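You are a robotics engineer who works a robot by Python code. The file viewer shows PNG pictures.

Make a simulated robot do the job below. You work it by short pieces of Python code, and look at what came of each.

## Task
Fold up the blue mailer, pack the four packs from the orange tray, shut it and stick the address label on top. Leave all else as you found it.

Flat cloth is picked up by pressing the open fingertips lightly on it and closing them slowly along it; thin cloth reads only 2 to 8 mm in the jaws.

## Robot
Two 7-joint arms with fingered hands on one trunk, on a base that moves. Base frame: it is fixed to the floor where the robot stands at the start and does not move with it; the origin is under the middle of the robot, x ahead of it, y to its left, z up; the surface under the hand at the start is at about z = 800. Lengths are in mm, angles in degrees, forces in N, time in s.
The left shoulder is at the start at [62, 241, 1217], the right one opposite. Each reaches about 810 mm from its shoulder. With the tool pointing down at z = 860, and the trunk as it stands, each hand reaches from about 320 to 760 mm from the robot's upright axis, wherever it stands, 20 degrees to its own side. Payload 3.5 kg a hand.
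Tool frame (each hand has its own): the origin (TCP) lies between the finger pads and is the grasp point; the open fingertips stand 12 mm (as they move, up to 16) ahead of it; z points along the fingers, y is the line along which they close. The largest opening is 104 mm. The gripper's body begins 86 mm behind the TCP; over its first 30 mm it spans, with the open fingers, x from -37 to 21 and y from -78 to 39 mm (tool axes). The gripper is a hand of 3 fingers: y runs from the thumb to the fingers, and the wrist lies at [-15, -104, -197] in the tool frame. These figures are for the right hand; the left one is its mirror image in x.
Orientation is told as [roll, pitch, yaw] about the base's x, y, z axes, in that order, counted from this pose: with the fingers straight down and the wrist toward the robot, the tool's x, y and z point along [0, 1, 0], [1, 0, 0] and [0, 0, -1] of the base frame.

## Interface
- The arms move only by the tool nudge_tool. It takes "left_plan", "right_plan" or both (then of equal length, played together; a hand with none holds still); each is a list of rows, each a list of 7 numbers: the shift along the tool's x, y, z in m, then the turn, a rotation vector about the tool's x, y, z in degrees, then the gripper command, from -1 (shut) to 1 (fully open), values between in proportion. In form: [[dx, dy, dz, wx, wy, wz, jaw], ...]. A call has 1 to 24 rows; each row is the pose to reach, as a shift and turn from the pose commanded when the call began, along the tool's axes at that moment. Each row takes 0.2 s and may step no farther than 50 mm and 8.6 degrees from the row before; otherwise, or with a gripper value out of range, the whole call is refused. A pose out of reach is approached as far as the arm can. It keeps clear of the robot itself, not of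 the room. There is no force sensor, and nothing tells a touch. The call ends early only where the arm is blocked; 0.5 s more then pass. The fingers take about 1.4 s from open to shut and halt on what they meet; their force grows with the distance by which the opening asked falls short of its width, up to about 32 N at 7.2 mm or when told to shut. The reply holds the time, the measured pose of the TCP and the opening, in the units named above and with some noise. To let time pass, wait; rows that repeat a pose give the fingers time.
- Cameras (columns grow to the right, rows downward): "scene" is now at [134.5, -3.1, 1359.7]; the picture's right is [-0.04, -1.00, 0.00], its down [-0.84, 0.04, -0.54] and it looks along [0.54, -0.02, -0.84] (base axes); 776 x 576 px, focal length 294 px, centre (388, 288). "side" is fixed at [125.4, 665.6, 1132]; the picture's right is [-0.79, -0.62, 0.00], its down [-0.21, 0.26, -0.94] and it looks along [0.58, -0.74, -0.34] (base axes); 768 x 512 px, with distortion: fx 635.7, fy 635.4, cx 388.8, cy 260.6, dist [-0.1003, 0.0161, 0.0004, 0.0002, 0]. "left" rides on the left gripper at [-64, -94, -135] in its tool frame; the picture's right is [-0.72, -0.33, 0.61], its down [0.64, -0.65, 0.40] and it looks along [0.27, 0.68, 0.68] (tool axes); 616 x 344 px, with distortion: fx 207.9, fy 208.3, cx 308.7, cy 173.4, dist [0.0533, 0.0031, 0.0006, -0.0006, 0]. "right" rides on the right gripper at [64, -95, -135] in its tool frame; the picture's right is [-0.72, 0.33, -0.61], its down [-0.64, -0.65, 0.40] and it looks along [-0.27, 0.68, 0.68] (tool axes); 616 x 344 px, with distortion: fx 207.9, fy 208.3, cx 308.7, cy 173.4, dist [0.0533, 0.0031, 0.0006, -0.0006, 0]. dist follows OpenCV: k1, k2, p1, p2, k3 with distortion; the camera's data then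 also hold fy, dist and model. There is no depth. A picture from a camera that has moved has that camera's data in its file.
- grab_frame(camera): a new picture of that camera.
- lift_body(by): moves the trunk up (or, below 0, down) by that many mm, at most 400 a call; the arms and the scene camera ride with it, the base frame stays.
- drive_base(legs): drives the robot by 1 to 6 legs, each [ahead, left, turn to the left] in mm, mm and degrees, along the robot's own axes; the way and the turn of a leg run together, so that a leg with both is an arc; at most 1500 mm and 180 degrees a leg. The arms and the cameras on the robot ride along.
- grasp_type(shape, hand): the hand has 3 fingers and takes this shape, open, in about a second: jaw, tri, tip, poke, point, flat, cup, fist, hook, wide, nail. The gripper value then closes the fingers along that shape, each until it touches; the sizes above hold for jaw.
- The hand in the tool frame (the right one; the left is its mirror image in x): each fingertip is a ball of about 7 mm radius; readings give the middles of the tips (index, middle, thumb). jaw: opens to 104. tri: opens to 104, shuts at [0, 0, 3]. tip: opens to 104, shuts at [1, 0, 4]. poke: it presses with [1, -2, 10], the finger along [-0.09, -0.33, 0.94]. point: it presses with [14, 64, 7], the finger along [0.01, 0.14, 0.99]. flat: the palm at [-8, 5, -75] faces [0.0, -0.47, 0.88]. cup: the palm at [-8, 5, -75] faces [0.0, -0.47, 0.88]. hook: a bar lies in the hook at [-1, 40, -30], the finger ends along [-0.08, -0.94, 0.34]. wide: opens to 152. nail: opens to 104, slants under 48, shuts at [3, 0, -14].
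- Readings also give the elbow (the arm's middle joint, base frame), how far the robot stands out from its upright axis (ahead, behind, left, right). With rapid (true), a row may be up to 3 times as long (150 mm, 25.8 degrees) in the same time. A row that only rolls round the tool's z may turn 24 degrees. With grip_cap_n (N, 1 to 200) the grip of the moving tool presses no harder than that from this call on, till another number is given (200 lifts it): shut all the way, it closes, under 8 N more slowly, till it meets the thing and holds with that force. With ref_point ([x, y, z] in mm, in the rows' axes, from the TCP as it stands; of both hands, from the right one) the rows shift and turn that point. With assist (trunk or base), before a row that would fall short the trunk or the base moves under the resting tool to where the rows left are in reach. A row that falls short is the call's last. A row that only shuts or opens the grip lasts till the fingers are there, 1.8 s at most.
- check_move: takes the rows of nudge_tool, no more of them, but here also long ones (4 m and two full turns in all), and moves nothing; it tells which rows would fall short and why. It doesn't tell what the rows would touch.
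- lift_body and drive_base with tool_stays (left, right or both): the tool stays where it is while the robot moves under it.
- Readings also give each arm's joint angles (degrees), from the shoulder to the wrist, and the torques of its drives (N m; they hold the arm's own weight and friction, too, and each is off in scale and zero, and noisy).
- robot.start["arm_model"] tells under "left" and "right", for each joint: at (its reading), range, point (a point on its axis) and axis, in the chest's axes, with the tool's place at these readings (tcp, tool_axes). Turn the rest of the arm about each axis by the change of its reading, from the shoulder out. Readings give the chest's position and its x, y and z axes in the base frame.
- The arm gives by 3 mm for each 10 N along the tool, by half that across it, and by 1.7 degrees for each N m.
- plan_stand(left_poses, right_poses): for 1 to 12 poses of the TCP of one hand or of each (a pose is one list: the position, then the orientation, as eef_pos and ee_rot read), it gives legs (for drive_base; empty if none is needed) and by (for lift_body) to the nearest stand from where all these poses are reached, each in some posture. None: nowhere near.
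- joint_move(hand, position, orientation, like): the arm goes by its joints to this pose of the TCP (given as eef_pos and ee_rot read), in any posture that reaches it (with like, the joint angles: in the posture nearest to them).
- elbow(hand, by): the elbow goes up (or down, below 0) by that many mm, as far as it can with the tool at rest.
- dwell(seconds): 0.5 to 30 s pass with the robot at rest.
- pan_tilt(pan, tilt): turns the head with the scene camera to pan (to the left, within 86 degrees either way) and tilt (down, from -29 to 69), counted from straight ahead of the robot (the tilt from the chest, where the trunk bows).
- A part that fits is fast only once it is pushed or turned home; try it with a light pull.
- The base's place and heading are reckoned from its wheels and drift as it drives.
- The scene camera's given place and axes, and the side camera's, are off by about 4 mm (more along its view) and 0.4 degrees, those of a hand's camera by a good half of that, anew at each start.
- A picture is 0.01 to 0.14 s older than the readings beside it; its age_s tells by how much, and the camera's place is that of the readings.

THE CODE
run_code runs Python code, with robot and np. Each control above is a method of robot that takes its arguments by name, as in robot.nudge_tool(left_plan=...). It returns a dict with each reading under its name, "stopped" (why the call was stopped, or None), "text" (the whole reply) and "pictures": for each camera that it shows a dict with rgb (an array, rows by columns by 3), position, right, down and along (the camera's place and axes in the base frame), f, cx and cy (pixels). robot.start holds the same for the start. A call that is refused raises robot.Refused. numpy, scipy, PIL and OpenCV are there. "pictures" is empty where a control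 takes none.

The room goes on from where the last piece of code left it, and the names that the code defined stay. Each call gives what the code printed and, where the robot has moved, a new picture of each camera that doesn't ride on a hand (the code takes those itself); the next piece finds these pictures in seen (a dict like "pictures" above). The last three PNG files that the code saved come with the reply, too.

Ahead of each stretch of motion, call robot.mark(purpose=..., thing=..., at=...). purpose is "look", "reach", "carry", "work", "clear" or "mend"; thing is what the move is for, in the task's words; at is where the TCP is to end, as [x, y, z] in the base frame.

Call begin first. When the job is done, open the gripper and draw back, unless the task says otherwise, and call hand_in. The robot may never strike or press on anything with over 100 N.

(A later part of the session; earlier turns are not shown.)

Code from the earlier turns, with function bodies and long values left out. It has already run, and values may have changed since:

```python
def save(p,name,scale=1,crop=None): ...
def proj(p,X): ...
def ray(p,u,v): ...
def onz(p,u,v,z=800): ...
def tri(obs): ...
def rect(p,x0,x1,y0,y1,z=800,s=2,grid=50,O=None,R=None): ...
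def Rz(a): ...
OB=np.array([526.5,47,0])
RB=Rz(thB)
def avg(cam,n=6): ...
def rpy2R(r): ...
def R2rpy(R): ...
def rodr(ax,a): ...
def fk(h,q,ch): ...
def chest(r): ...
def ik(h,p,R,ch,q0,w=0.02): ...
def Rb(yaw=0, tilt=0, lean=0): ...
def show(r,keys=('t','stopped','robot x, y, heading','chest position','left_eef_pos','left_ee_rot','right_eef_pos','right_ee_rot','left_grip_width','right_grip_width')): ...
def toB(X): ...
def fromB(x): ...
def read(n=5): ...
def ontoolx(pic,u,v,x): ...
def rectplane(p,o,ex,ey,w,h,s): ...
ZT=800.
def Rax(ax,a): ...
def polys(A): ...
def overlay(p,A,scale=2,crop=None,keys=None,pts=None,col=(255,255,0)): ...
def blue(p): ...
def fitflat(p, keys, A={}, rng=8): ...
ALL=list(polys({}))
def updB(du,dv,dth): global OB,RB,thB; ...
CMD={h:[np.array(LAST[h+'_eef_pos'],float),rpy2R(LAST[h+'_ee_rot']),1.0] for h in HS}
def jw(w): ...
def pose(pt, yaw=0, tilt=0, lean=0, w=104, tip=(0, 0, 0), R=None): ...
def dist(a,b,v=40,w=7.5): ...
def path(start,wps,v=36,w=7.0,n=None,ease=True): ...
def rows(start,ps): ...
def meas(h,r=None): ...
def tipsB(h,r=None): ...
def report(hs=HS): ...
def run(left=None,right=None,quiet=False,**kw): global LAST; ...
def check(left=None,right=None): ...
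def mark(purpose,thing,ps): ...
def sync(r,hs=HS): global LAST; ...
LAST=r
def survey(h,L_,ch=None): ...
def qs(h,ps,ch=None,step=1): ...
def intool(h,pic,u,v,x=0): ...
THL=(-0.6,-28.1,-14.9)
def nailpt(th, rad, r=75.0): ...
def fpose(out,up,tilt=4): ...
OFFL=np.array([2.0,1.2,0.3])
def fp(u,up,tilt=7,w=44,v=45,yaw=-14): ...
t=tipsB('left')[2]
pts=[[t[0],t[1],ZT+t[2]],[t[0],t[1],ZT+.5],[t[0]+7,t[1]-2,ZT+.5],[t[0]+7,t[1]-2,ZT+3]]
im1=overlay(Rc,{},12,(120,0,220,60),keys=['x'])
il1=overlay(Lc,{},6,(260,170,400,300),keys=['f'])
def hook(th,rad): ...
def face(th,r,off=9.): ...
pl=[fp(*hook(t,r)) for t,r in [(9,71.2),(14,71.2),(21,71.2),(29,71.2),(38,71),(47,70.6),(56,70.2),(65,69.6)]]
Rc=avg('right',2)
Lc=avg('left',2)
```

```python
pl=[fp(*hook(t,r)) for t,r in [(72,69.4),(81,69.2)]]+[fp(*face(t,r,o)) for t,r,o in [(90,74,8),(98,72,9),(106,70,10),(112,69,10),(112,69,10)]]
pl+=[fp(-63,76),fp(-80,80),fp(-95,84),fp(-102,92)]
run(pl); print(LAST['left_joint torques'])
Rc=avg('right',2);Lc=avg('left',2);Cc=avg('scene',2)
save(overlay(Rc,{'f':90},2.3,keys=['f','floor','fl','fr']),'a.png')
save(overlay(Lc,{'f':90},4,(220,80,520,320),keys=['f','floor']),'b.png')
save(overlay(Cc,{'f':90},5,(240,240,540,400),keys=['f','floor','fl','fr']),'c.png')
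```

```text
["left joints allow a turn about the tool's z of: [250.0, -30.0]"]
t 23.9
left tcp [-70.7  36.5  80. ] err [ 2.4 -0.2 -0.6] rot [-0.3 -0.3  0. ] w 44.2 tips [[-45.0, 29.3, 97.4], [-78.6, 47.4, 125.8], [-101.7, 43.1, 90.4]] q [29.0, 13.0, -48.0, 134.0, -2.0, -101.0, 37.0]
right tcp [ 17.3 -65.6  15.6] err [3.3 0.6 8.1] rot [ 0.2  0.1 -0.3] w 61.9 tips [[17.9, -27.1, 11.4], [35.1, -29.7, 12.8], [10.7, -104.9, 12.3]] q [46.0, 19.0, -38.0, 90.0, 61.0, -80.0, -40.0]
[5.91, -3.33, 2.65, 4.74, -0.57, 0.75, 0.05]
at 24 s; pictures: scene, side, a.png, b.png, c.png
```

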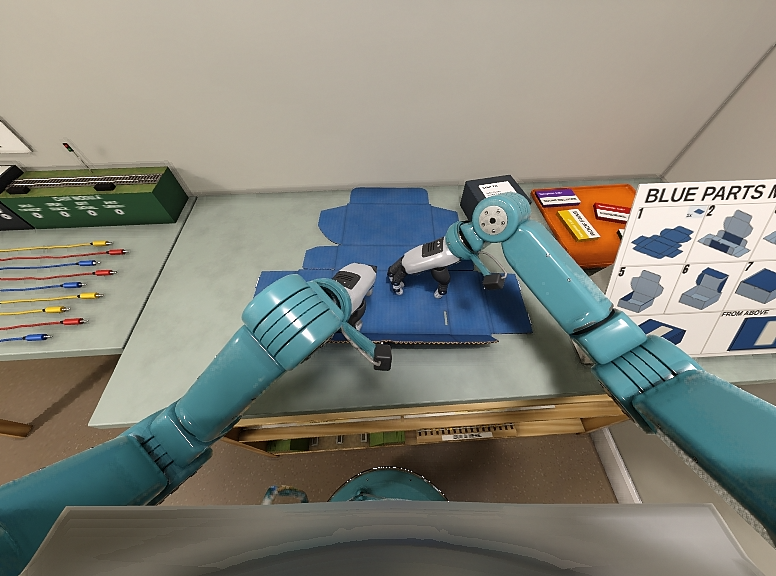

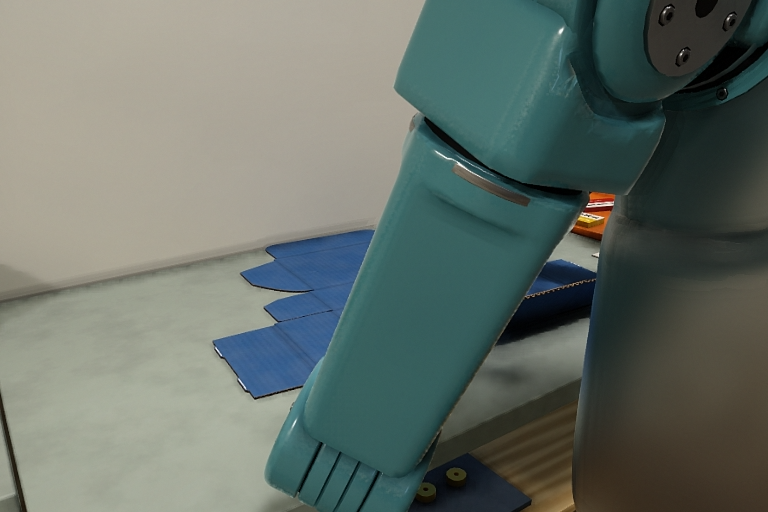

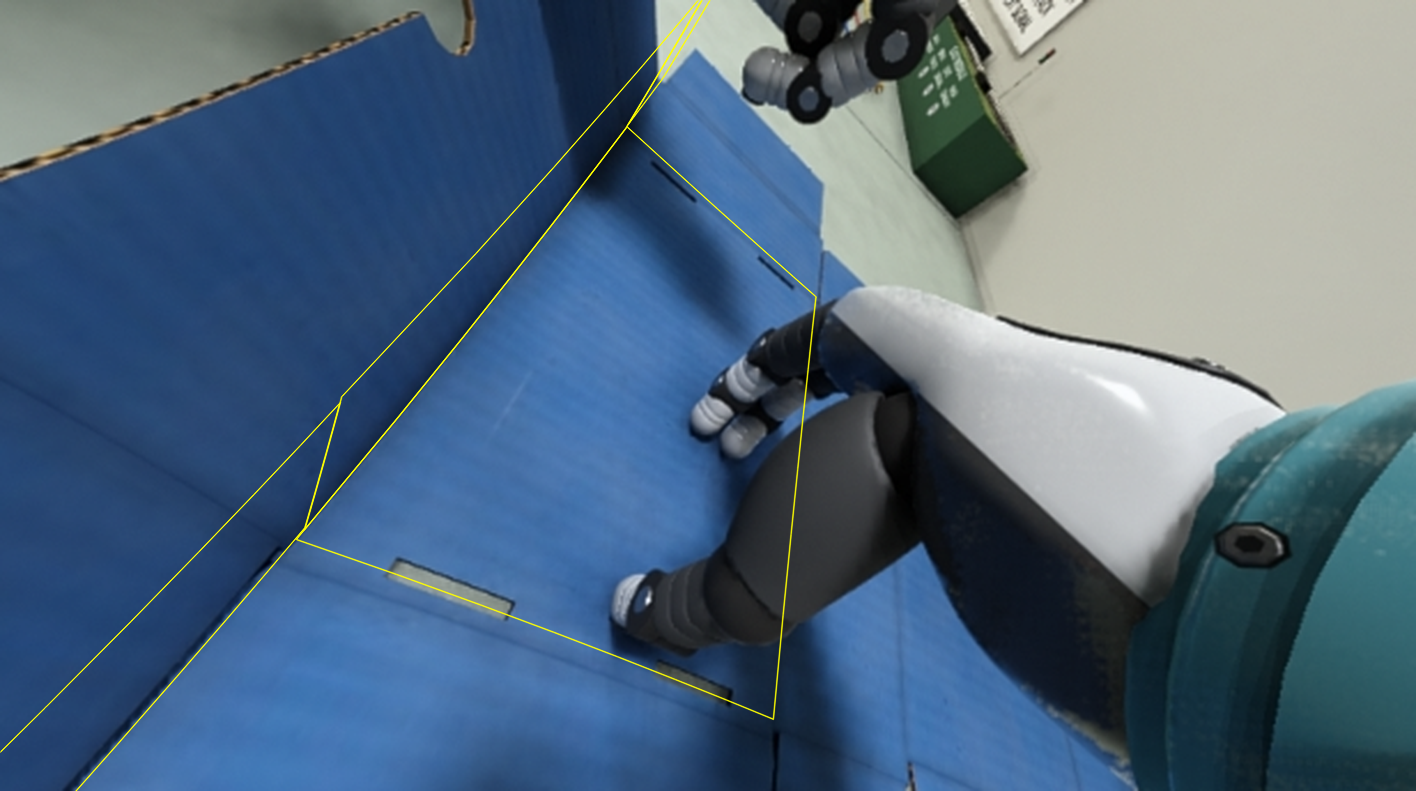

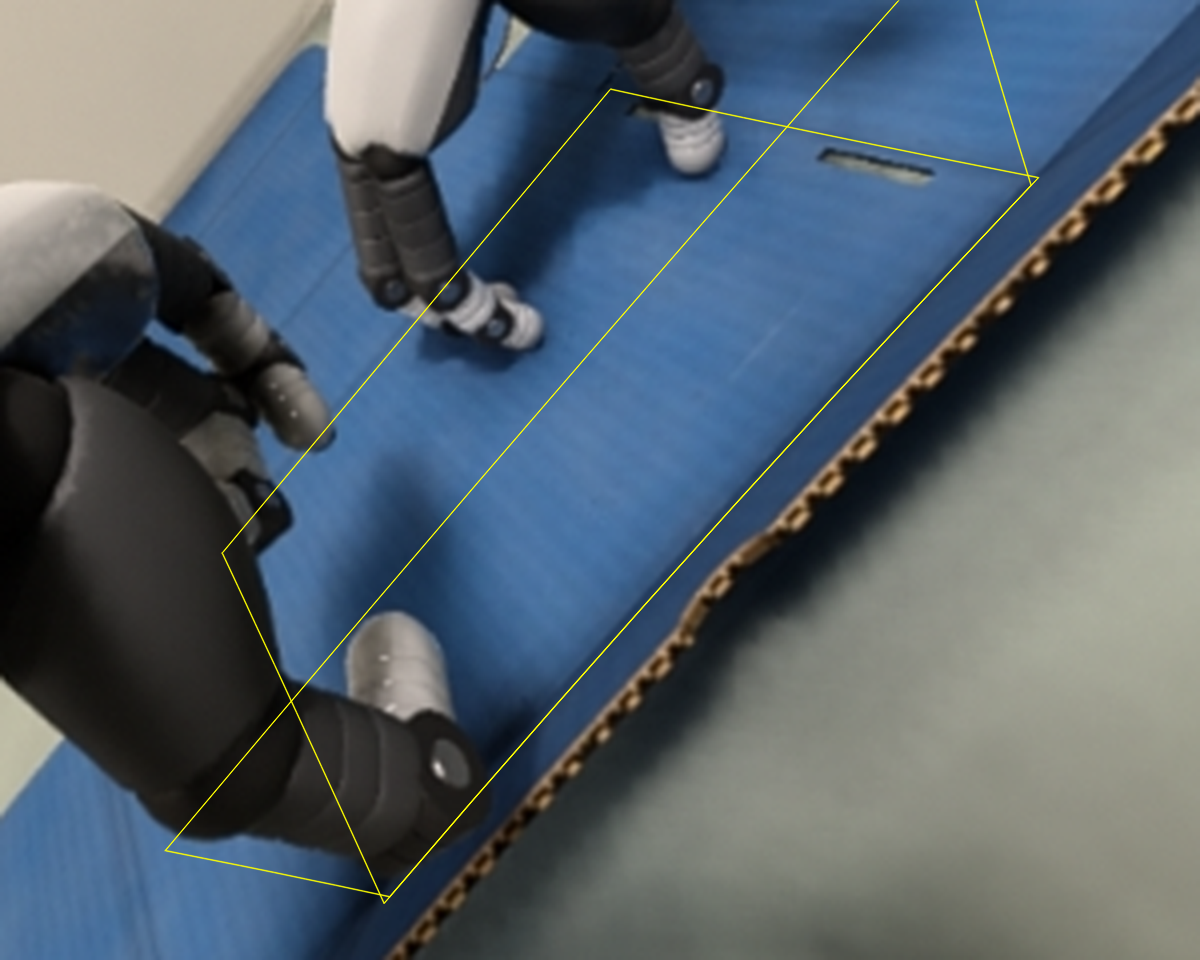

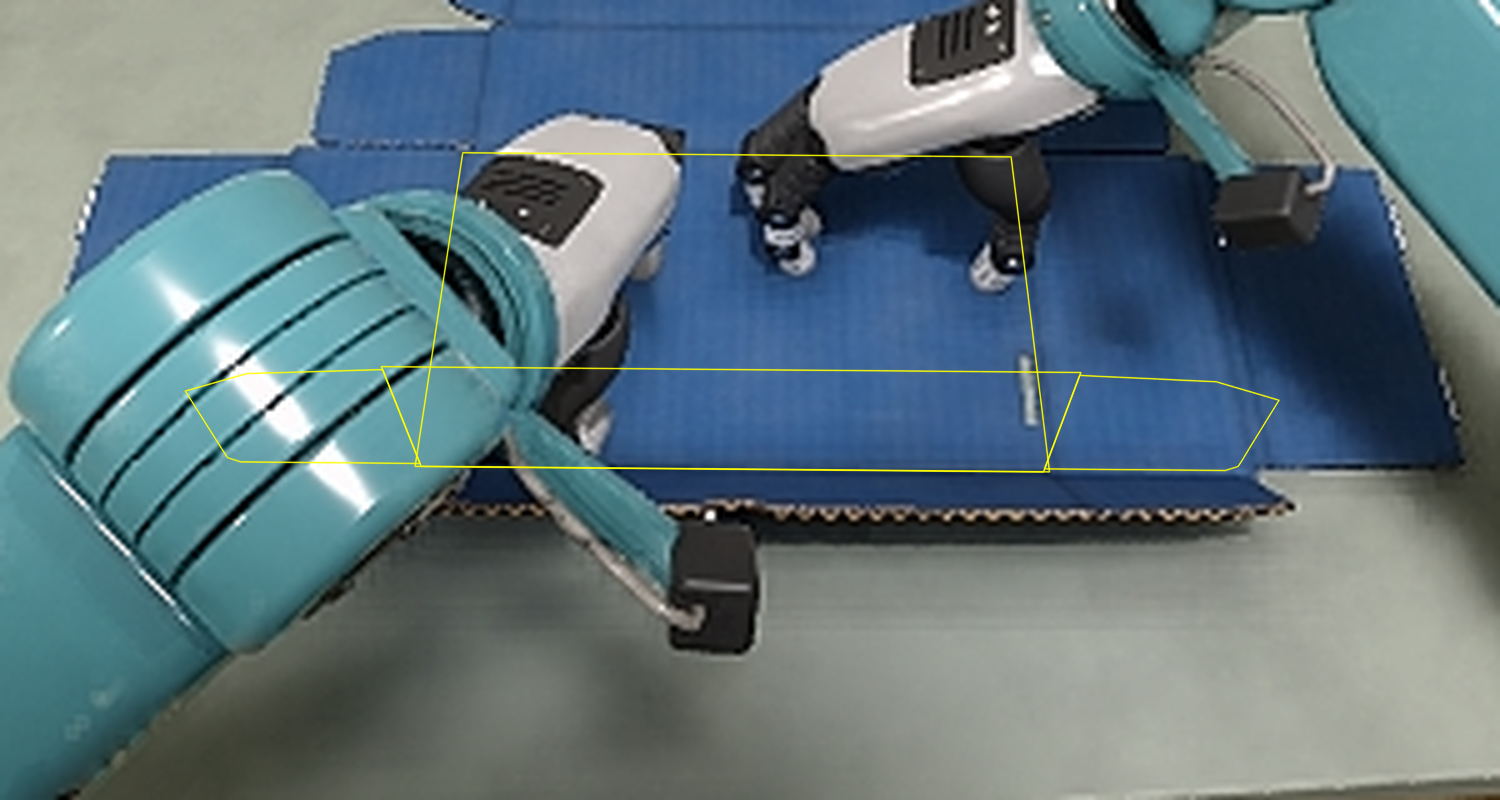

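```python
def fitang(p,px,key,edge,A={},rng=(-30,190)):
    # angle of crease 'key' at which edge (panel,i,j) passes through pixel px
    best=[]
    for t in np.arange(rng[0],rng[1],.5):
        pl=polys({**A,key:t})[edge[0]];seg=np.linspace(pl[edge[1]],pl[edge[2]],200)
        best.append((np.linalg.norm(proj(p,seg@RB.T+OB)-np.array(px),axis=1).min(),t))
    d,t=min(best);return t,round(d,2)
print(fitang(Cc,(240+900/5-.5,240+513/5-.5),'f',('f',1,2),rng=(0,130)))
print(fitang(Lc,(220+900/4-.5,80+410/4-.5),'f',('f',1,2),rng=(0,130)))
print(fitang(Rc,(200/2.3,105/2.3),'f',('f',1,2),rng=(0,130)))
```

```text
(np.float64(53.0), np.float64(0.22))
(np.float64(53.0), np.float64(0.45))
(np.float64(10.5), np.float64(0.29))
at 24 s; pictures: none, as the robot has not moved
```

```python
pl=path(CMD['left'],[fp(-124,82),fp(-133,62),fp(*face(52,61,12))],v=22)+[fp(*face(t,60,10)) for t in (62,76,90,103,115)]
check(pl)
mark('work','front wall of the blue mailer',pl)
run(pl); print(LAST['left_joint torques'])
Rc=avg('right',2);Lc=avg('left',2);Cc=avg('scene',2)
save(overlay(Rc,{'f':115},2.3,keys=['f','floor','fl','fr']),'a.png')
save(overlay(Cc,{'f':115},5,(240,240,540,400),keys=['f','floor','fl','fr']),'c.png')
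```

```text
left 10 ['every row is in reach']
["left joints allow a turn about the tool's z of: [240.0, -50.0]"]
t 26.4
left tcp [-25.5  37.9  50.6] err [ 1.9  1.2 -0.3] rot [-0.4 -0.4 -0.1] w 43.8 tips [[0.2, 30.8, 68.0], [-33.4, 48.9, 96.4], [-57.2, 44.2, 61.3]] q [31.0, 14.0, -46.0, 123.0, 1.0, -91.0, 36.0]
right tcp [ 17.3 -65.6  15.6] err [3.3 0.6 8.1] rot [ 0.2 -0.  -0.3] w 61.9 tips [[18.0, -27.1, 11.4], [35.1, -29.7, 12.8], [10.7, -104.9, 12.3]] q [46.0, 19.0, -38.0, 90.0, 61.0, -80.0, -40.0]
[7.04, -1.6, 4.35, 5.36, -1.31, 1.36, 0.06]
at 26 s; pictures: scene, side, a.png, c.png
```

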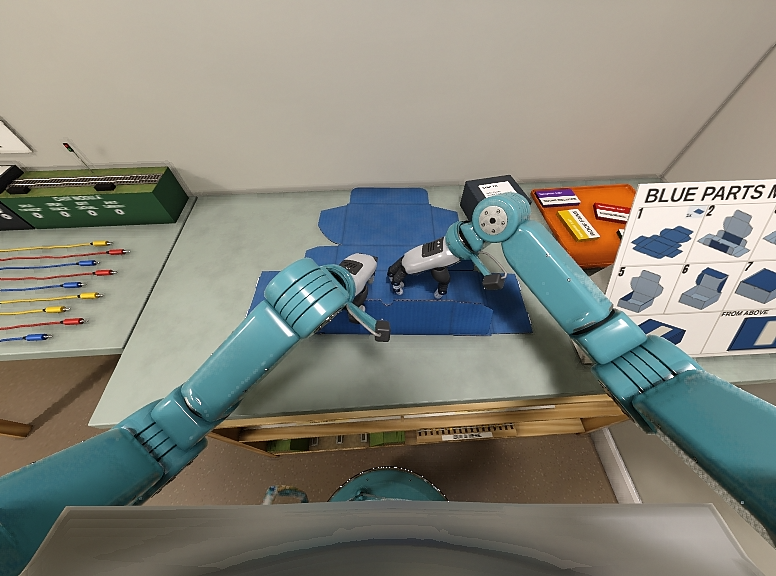

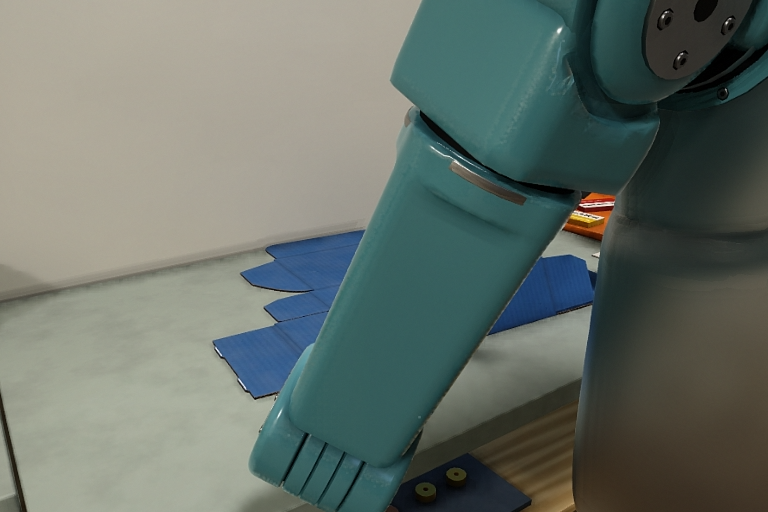

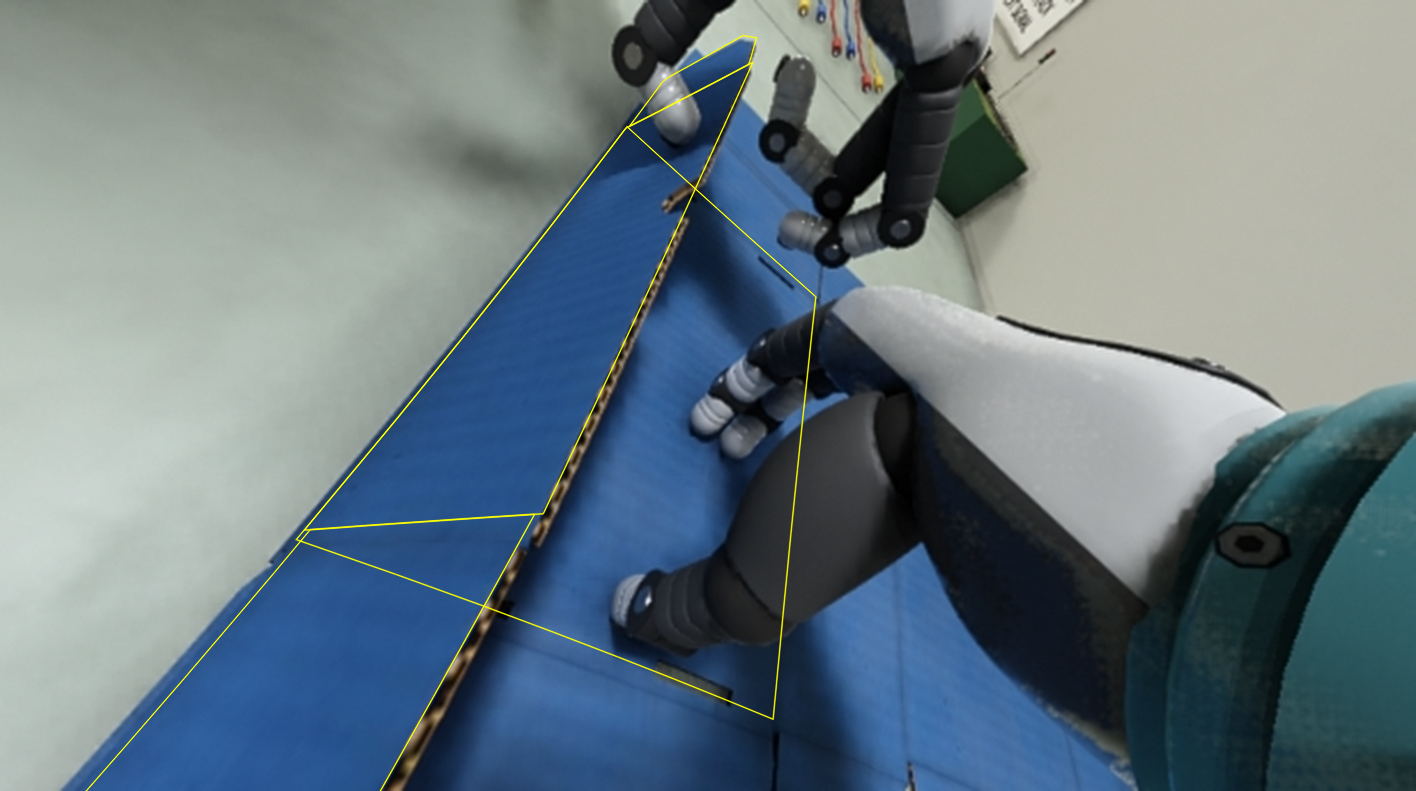

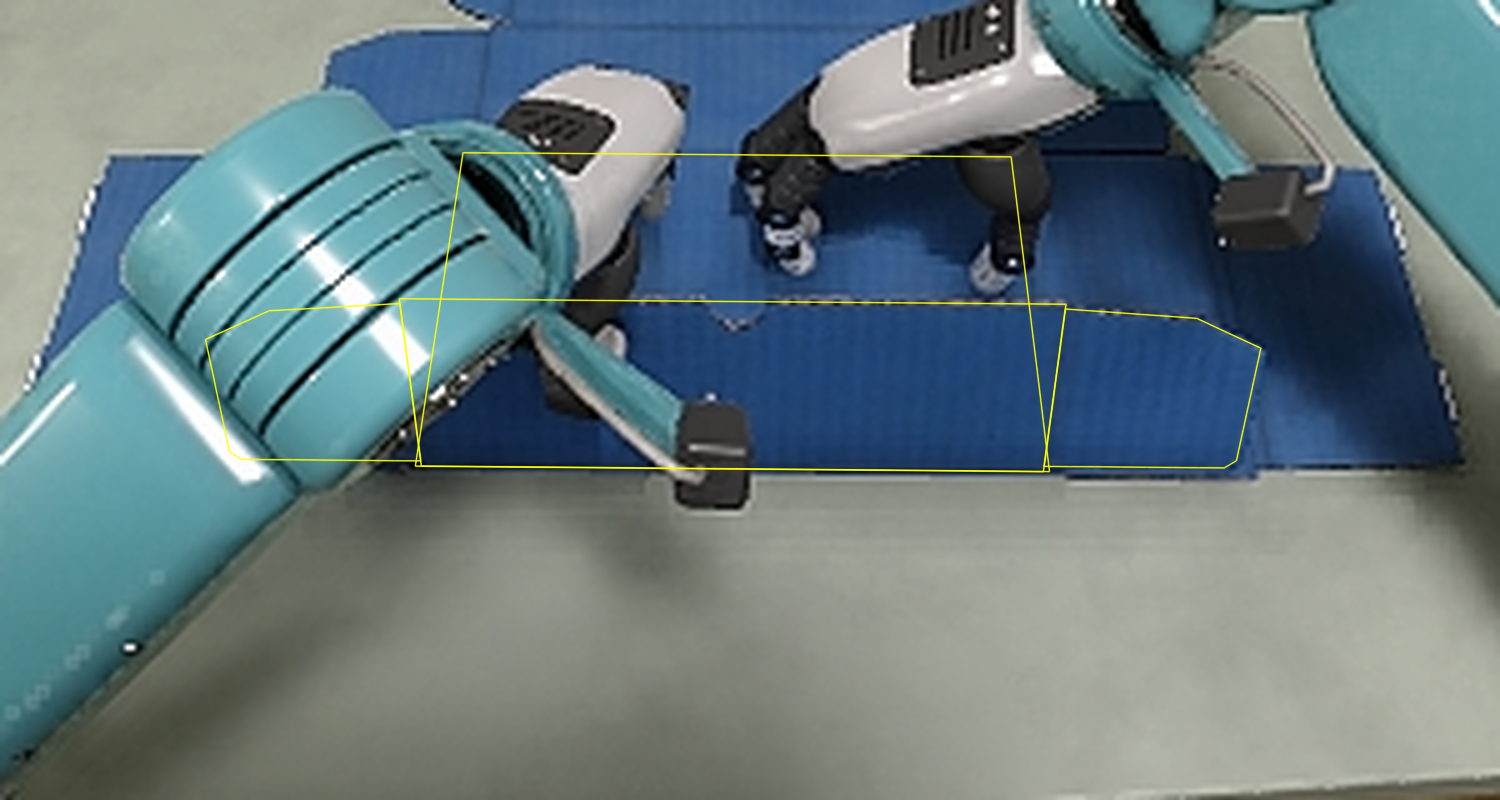

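```python
pl=[fp(*face(t,60,10)) for t in (106,92,78,68)]
run(pl); print(LAST['left_joint torques'])
Rc=avg('right',2);Lc=avg('left',2);Cc=avg('scene',2)
save(overlay(Rc,{'f':90},2.3,keys=['f','floor','fl','fr']),'a.png')
save(overlay(Cc,{'f':90},5,(240,240,540,400),keys=['f','floor','fl','fr']),'c.png')
```

```text
["left joints allow a turn about the tool's z of: [260.0, -50.0]"]
t 27.8
left tcp [-72.4  37.   44.3] err [3.  0.3 0.1] rot [-0.2 -0.5  0. ] w 43.8 tips [[-46.7, 29.8, 61.7], [-80.4, 47.8, 90.1], [-103.2, 43.9, 55.0]] q [26.0, 16.0, -50.0, 131.0, -5.0, -94.0, 39.0]
right tcp [ 17.3 -65.6  15.6] err [3.3 0.6 8.1] rot [ 0.1  0.1 -0.1] w 61.9 tips [[17.8, -27.1, 11.4], [34.9, -29.6, 12.7], [10.8, -104.9, 12.3]] q [46.0, 19.0, -38.0, 90.0, 62.0, -80.0, -40.0]
[4.9, -2.21, 3.08, 5.97, -0.47, 0.69, 0.05]
at 28 s; pictures: scene, side, a.png, c.png
```

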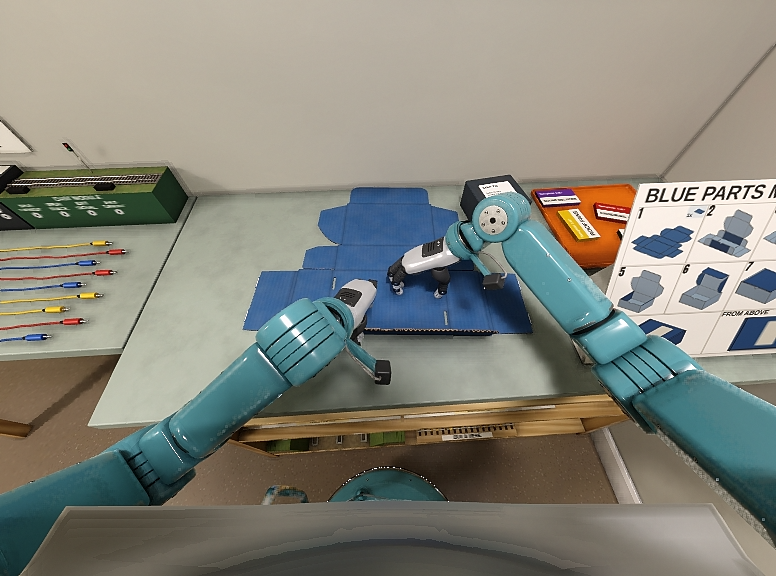

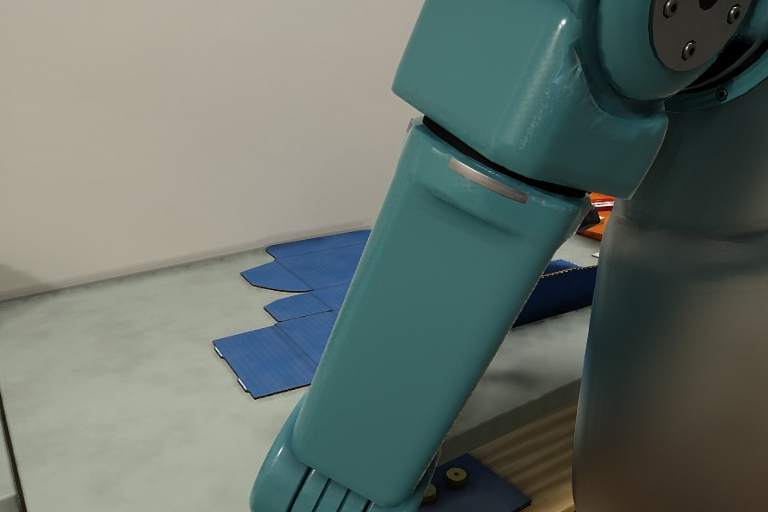

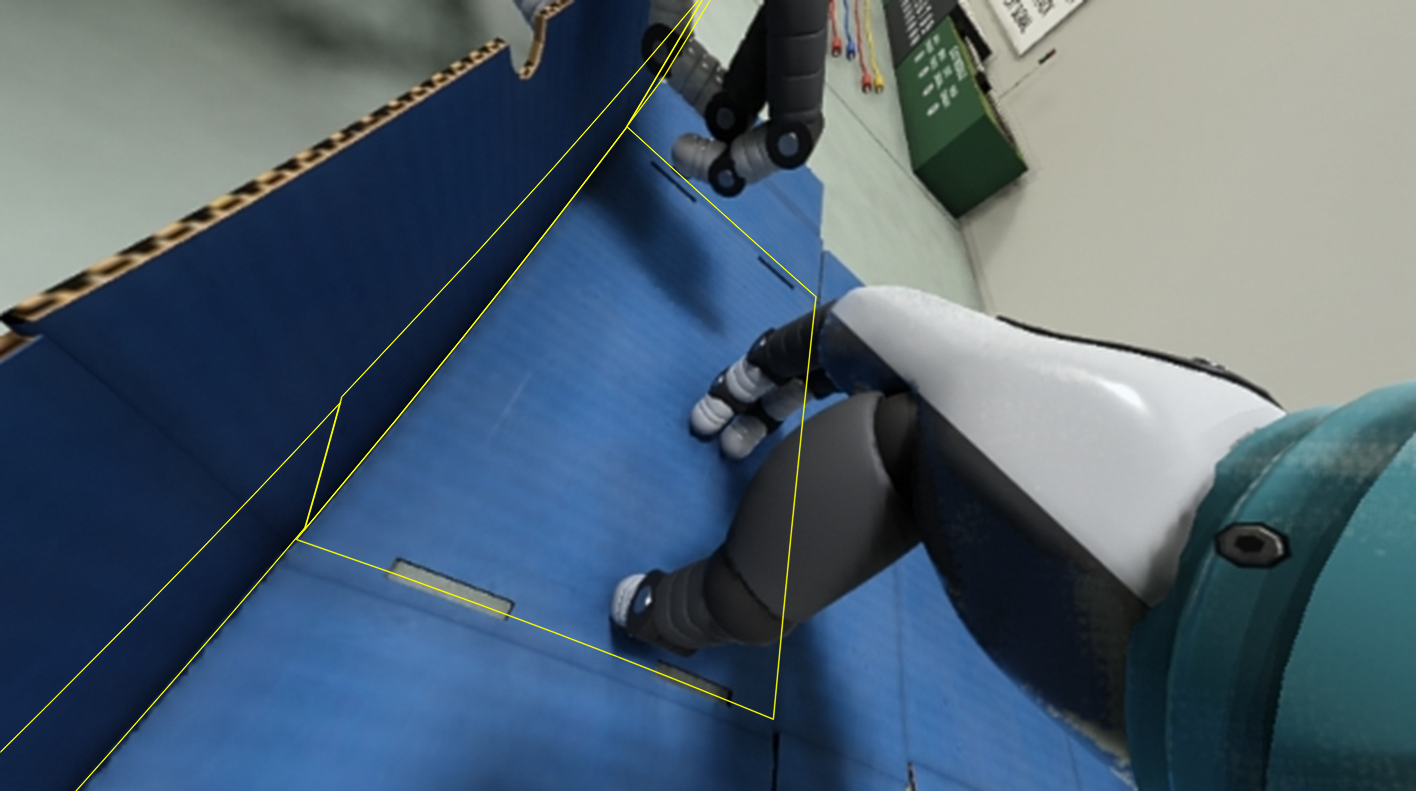

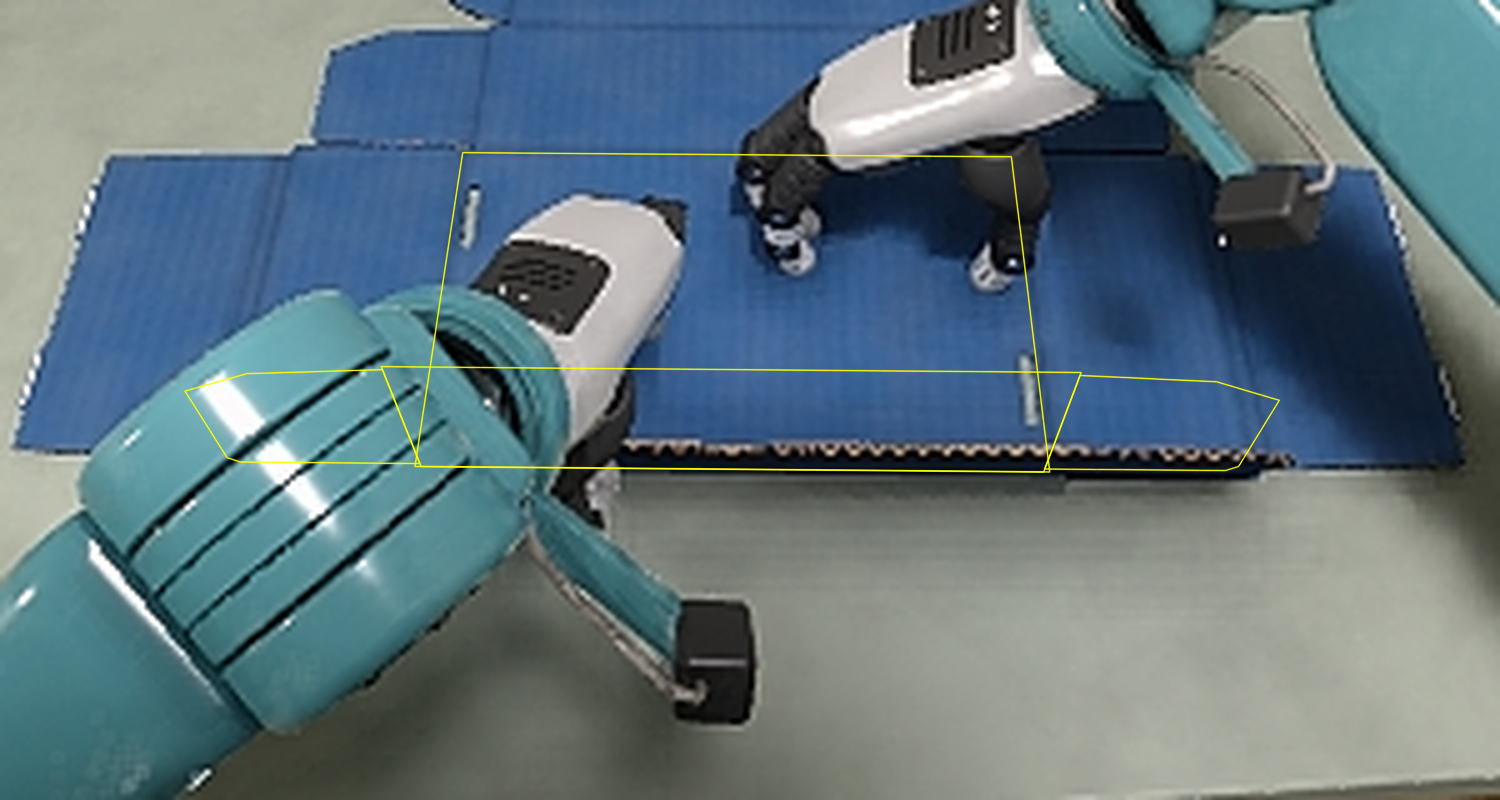

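```python
pl=[fp(*face(t,60,o)) for t,o in ((80,10),(100,10),(120,10),(137,10),(150,9.5),(158,9),(158,9))]
check(pl)
run(pl); print(LAST['left_joint torques'])
Cc=avg('scene',1);Rc=avg('right',1)
save(overlay(Rc,{'f':158},2.3,keys=['f','floor','fl','fr']),'a.png')
pl=[fp(*face(t,60,10)) for t in (148,130,110,92,78,70)]
run(pl); print(LAST['left_joint torques'])
Rc=avg('right',2);Lc=avg('left',2);Cc=avg('scene',2)
save(overlay(Rc,{'f':90},2.3,keys=['f','floor','fl','fr']),'b.png')
save(overlay(Cc,{'f':90},5,(240,240,540,400),keys=['f','floor','fl','fr']),'c.png')
```

```text
left 7 ['every row is in reach']
["left joints allow a turn about the tool's z of: [220.0, -60.0]"]
t 29.9
left tcp [ 3.9 36.8 35.4] err [-4.8  0.1 12.3] rot [-0.5  0.4 -0.2] w 46.4 tips [[29.8, 29.6, 52.5], [-3.4, 47.9, 81.3], [-29.9, 43.0, 45.6]] q [33.0, 13.0, -44.0, 115.0, 3.0, -85.0, 35.0]
right tcp [ 14.8 -65.2  14.7] err [0.8 1.1 7.2] rot [ 0.1 -0.1  0. ] w 61.8 tips [[15.2, -26.7, 10.5], [32.4, -29.2, 11.9], [9.2, -103.3, 11.4]] q [46.0, 19.0, -38.0, 90.0, 61.0, -80.0, -40.0]
[6.66, 2.11, 4.98, -5.73, -3.53, 2.75, 0.02]
["left joints allow a turn about the tool's z of: [260.0, -50.0]"]
t 31.6
left tcp [-70.4  38.4  45.1] err [ 3.1  1.7 -0.1] rot [-0.3 -0.4 -0.1] w 43.7 tips [[-44.8, 31.2, 62.5], [-78.4, 49.3, 90.9], [-101.5, 45.7, 56.2]] q [26.0, 16.0, -50.0, 131.0, -4.0, -94.0, 39.0]
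right tcp [ 16.1 -66.1  13.7] err [2.1 0.2 6.2] rot [0.1 0.1 0. ] w 61.9 tips [[15.3, -27.3, 10.4], [33.7, -30.1, 10.8], [9.2, -106.2, 10.9]] q [46.0, 19.0, -38.0, 90.0, 62.0, -81.0, -40.0]
[5.46, -2.79, 2.91, 5.28, -0.39, 0.58, 0.06]
at 32 s; pictures: scene, side, a.png, b.png, c.png
```

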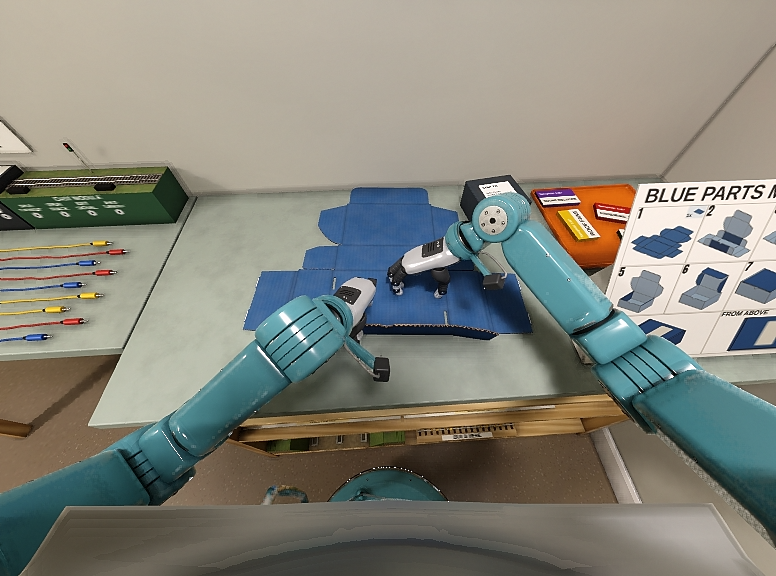

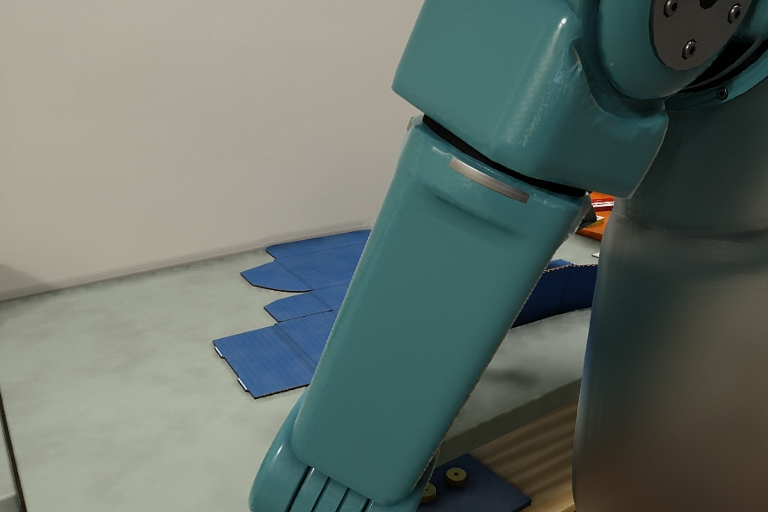

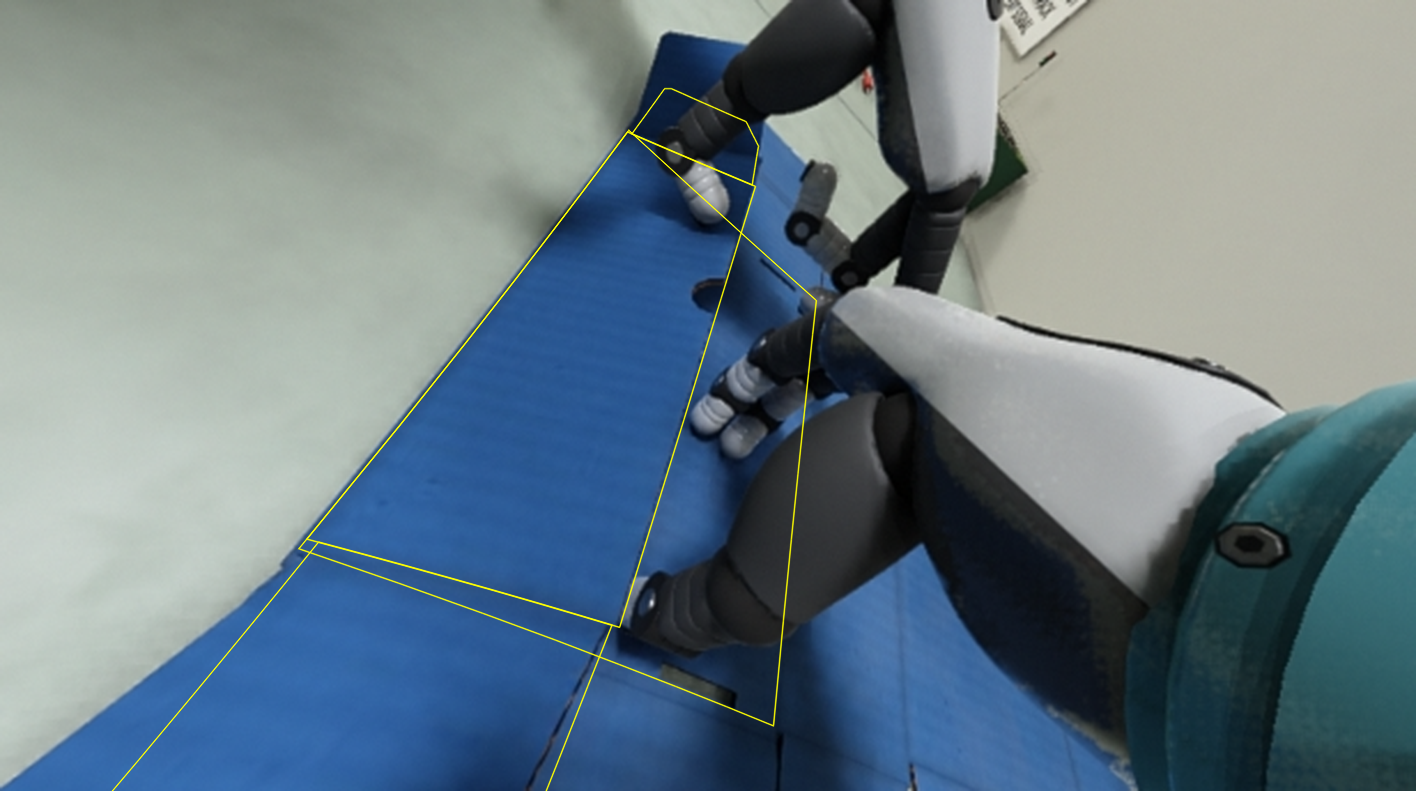

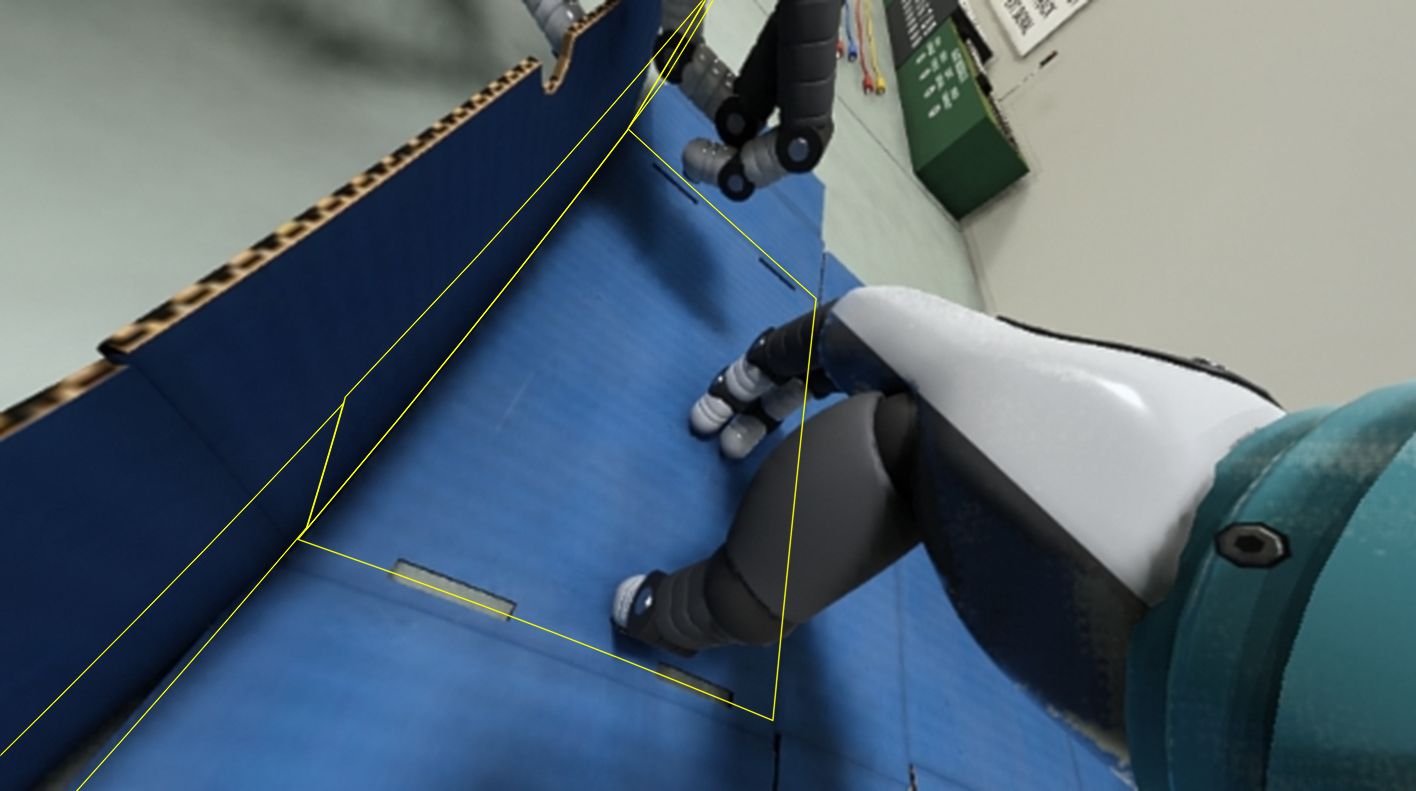

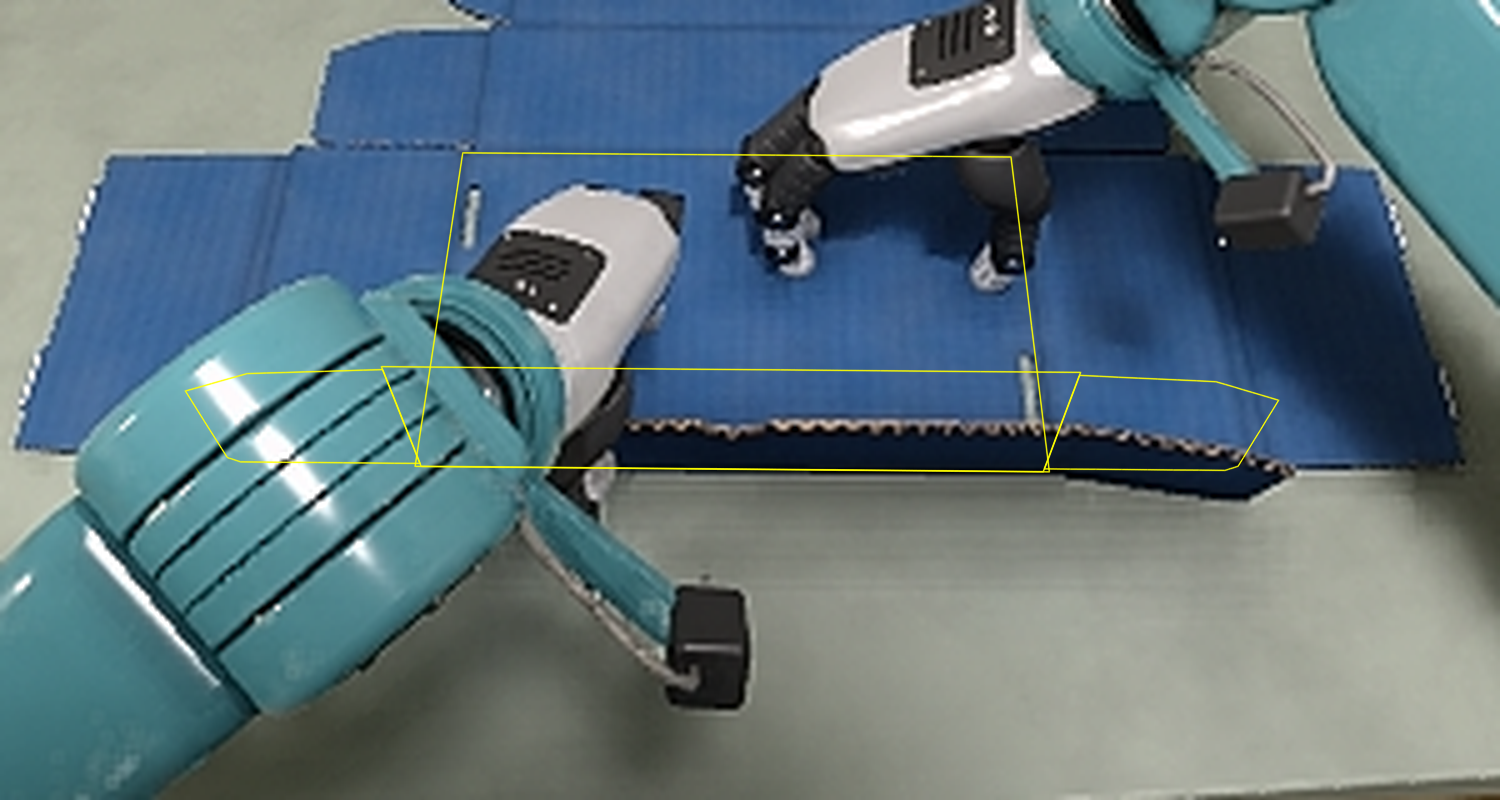

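```python
print(fitang(Cc,(240+900/5-.5,240+428/5-.5),'f',('f',1,2),rng=(0,130)))
print(fitang(Rc,(330/2.3,205/2.3),'f',('f',1,2),rng=(40,130)))
Lc=avg('left',4);Rc=avg('right',4)
save(overlay(Lc,{},8,(260,20,420,190),keys=['x'],pts=tipsB('right')+[0,0,ZT]),'a.png')
save(overlay(Rc,{},8,(210,0,390,110),keys=['x'],pts=tipsB('left')+[0,0,ZT]),'b.png')
save(overlay(Cc,{'f':76,'fl':-12,'fr':-12},5,(240,240,540,400)),'c.png')
print(fitflat(Cc,[k for k in ALL if k[0]!='f']),fitflat(Rc,[k for k in ALL if k[0]!='f']))
```

```text
(np.float64(74.5), np.float64(0.06))
(np.float64(75.5), np.float64(0.69))
(array([ 0.64, -1.73, -0.11,  0.74]), 284, np.float64(1.16)) (array([ 0.46, -3.06, -0.  ,  0.45]), 45, np.float64(1.47))
at 32 s; pictures: a.png, b.png, c.png
```

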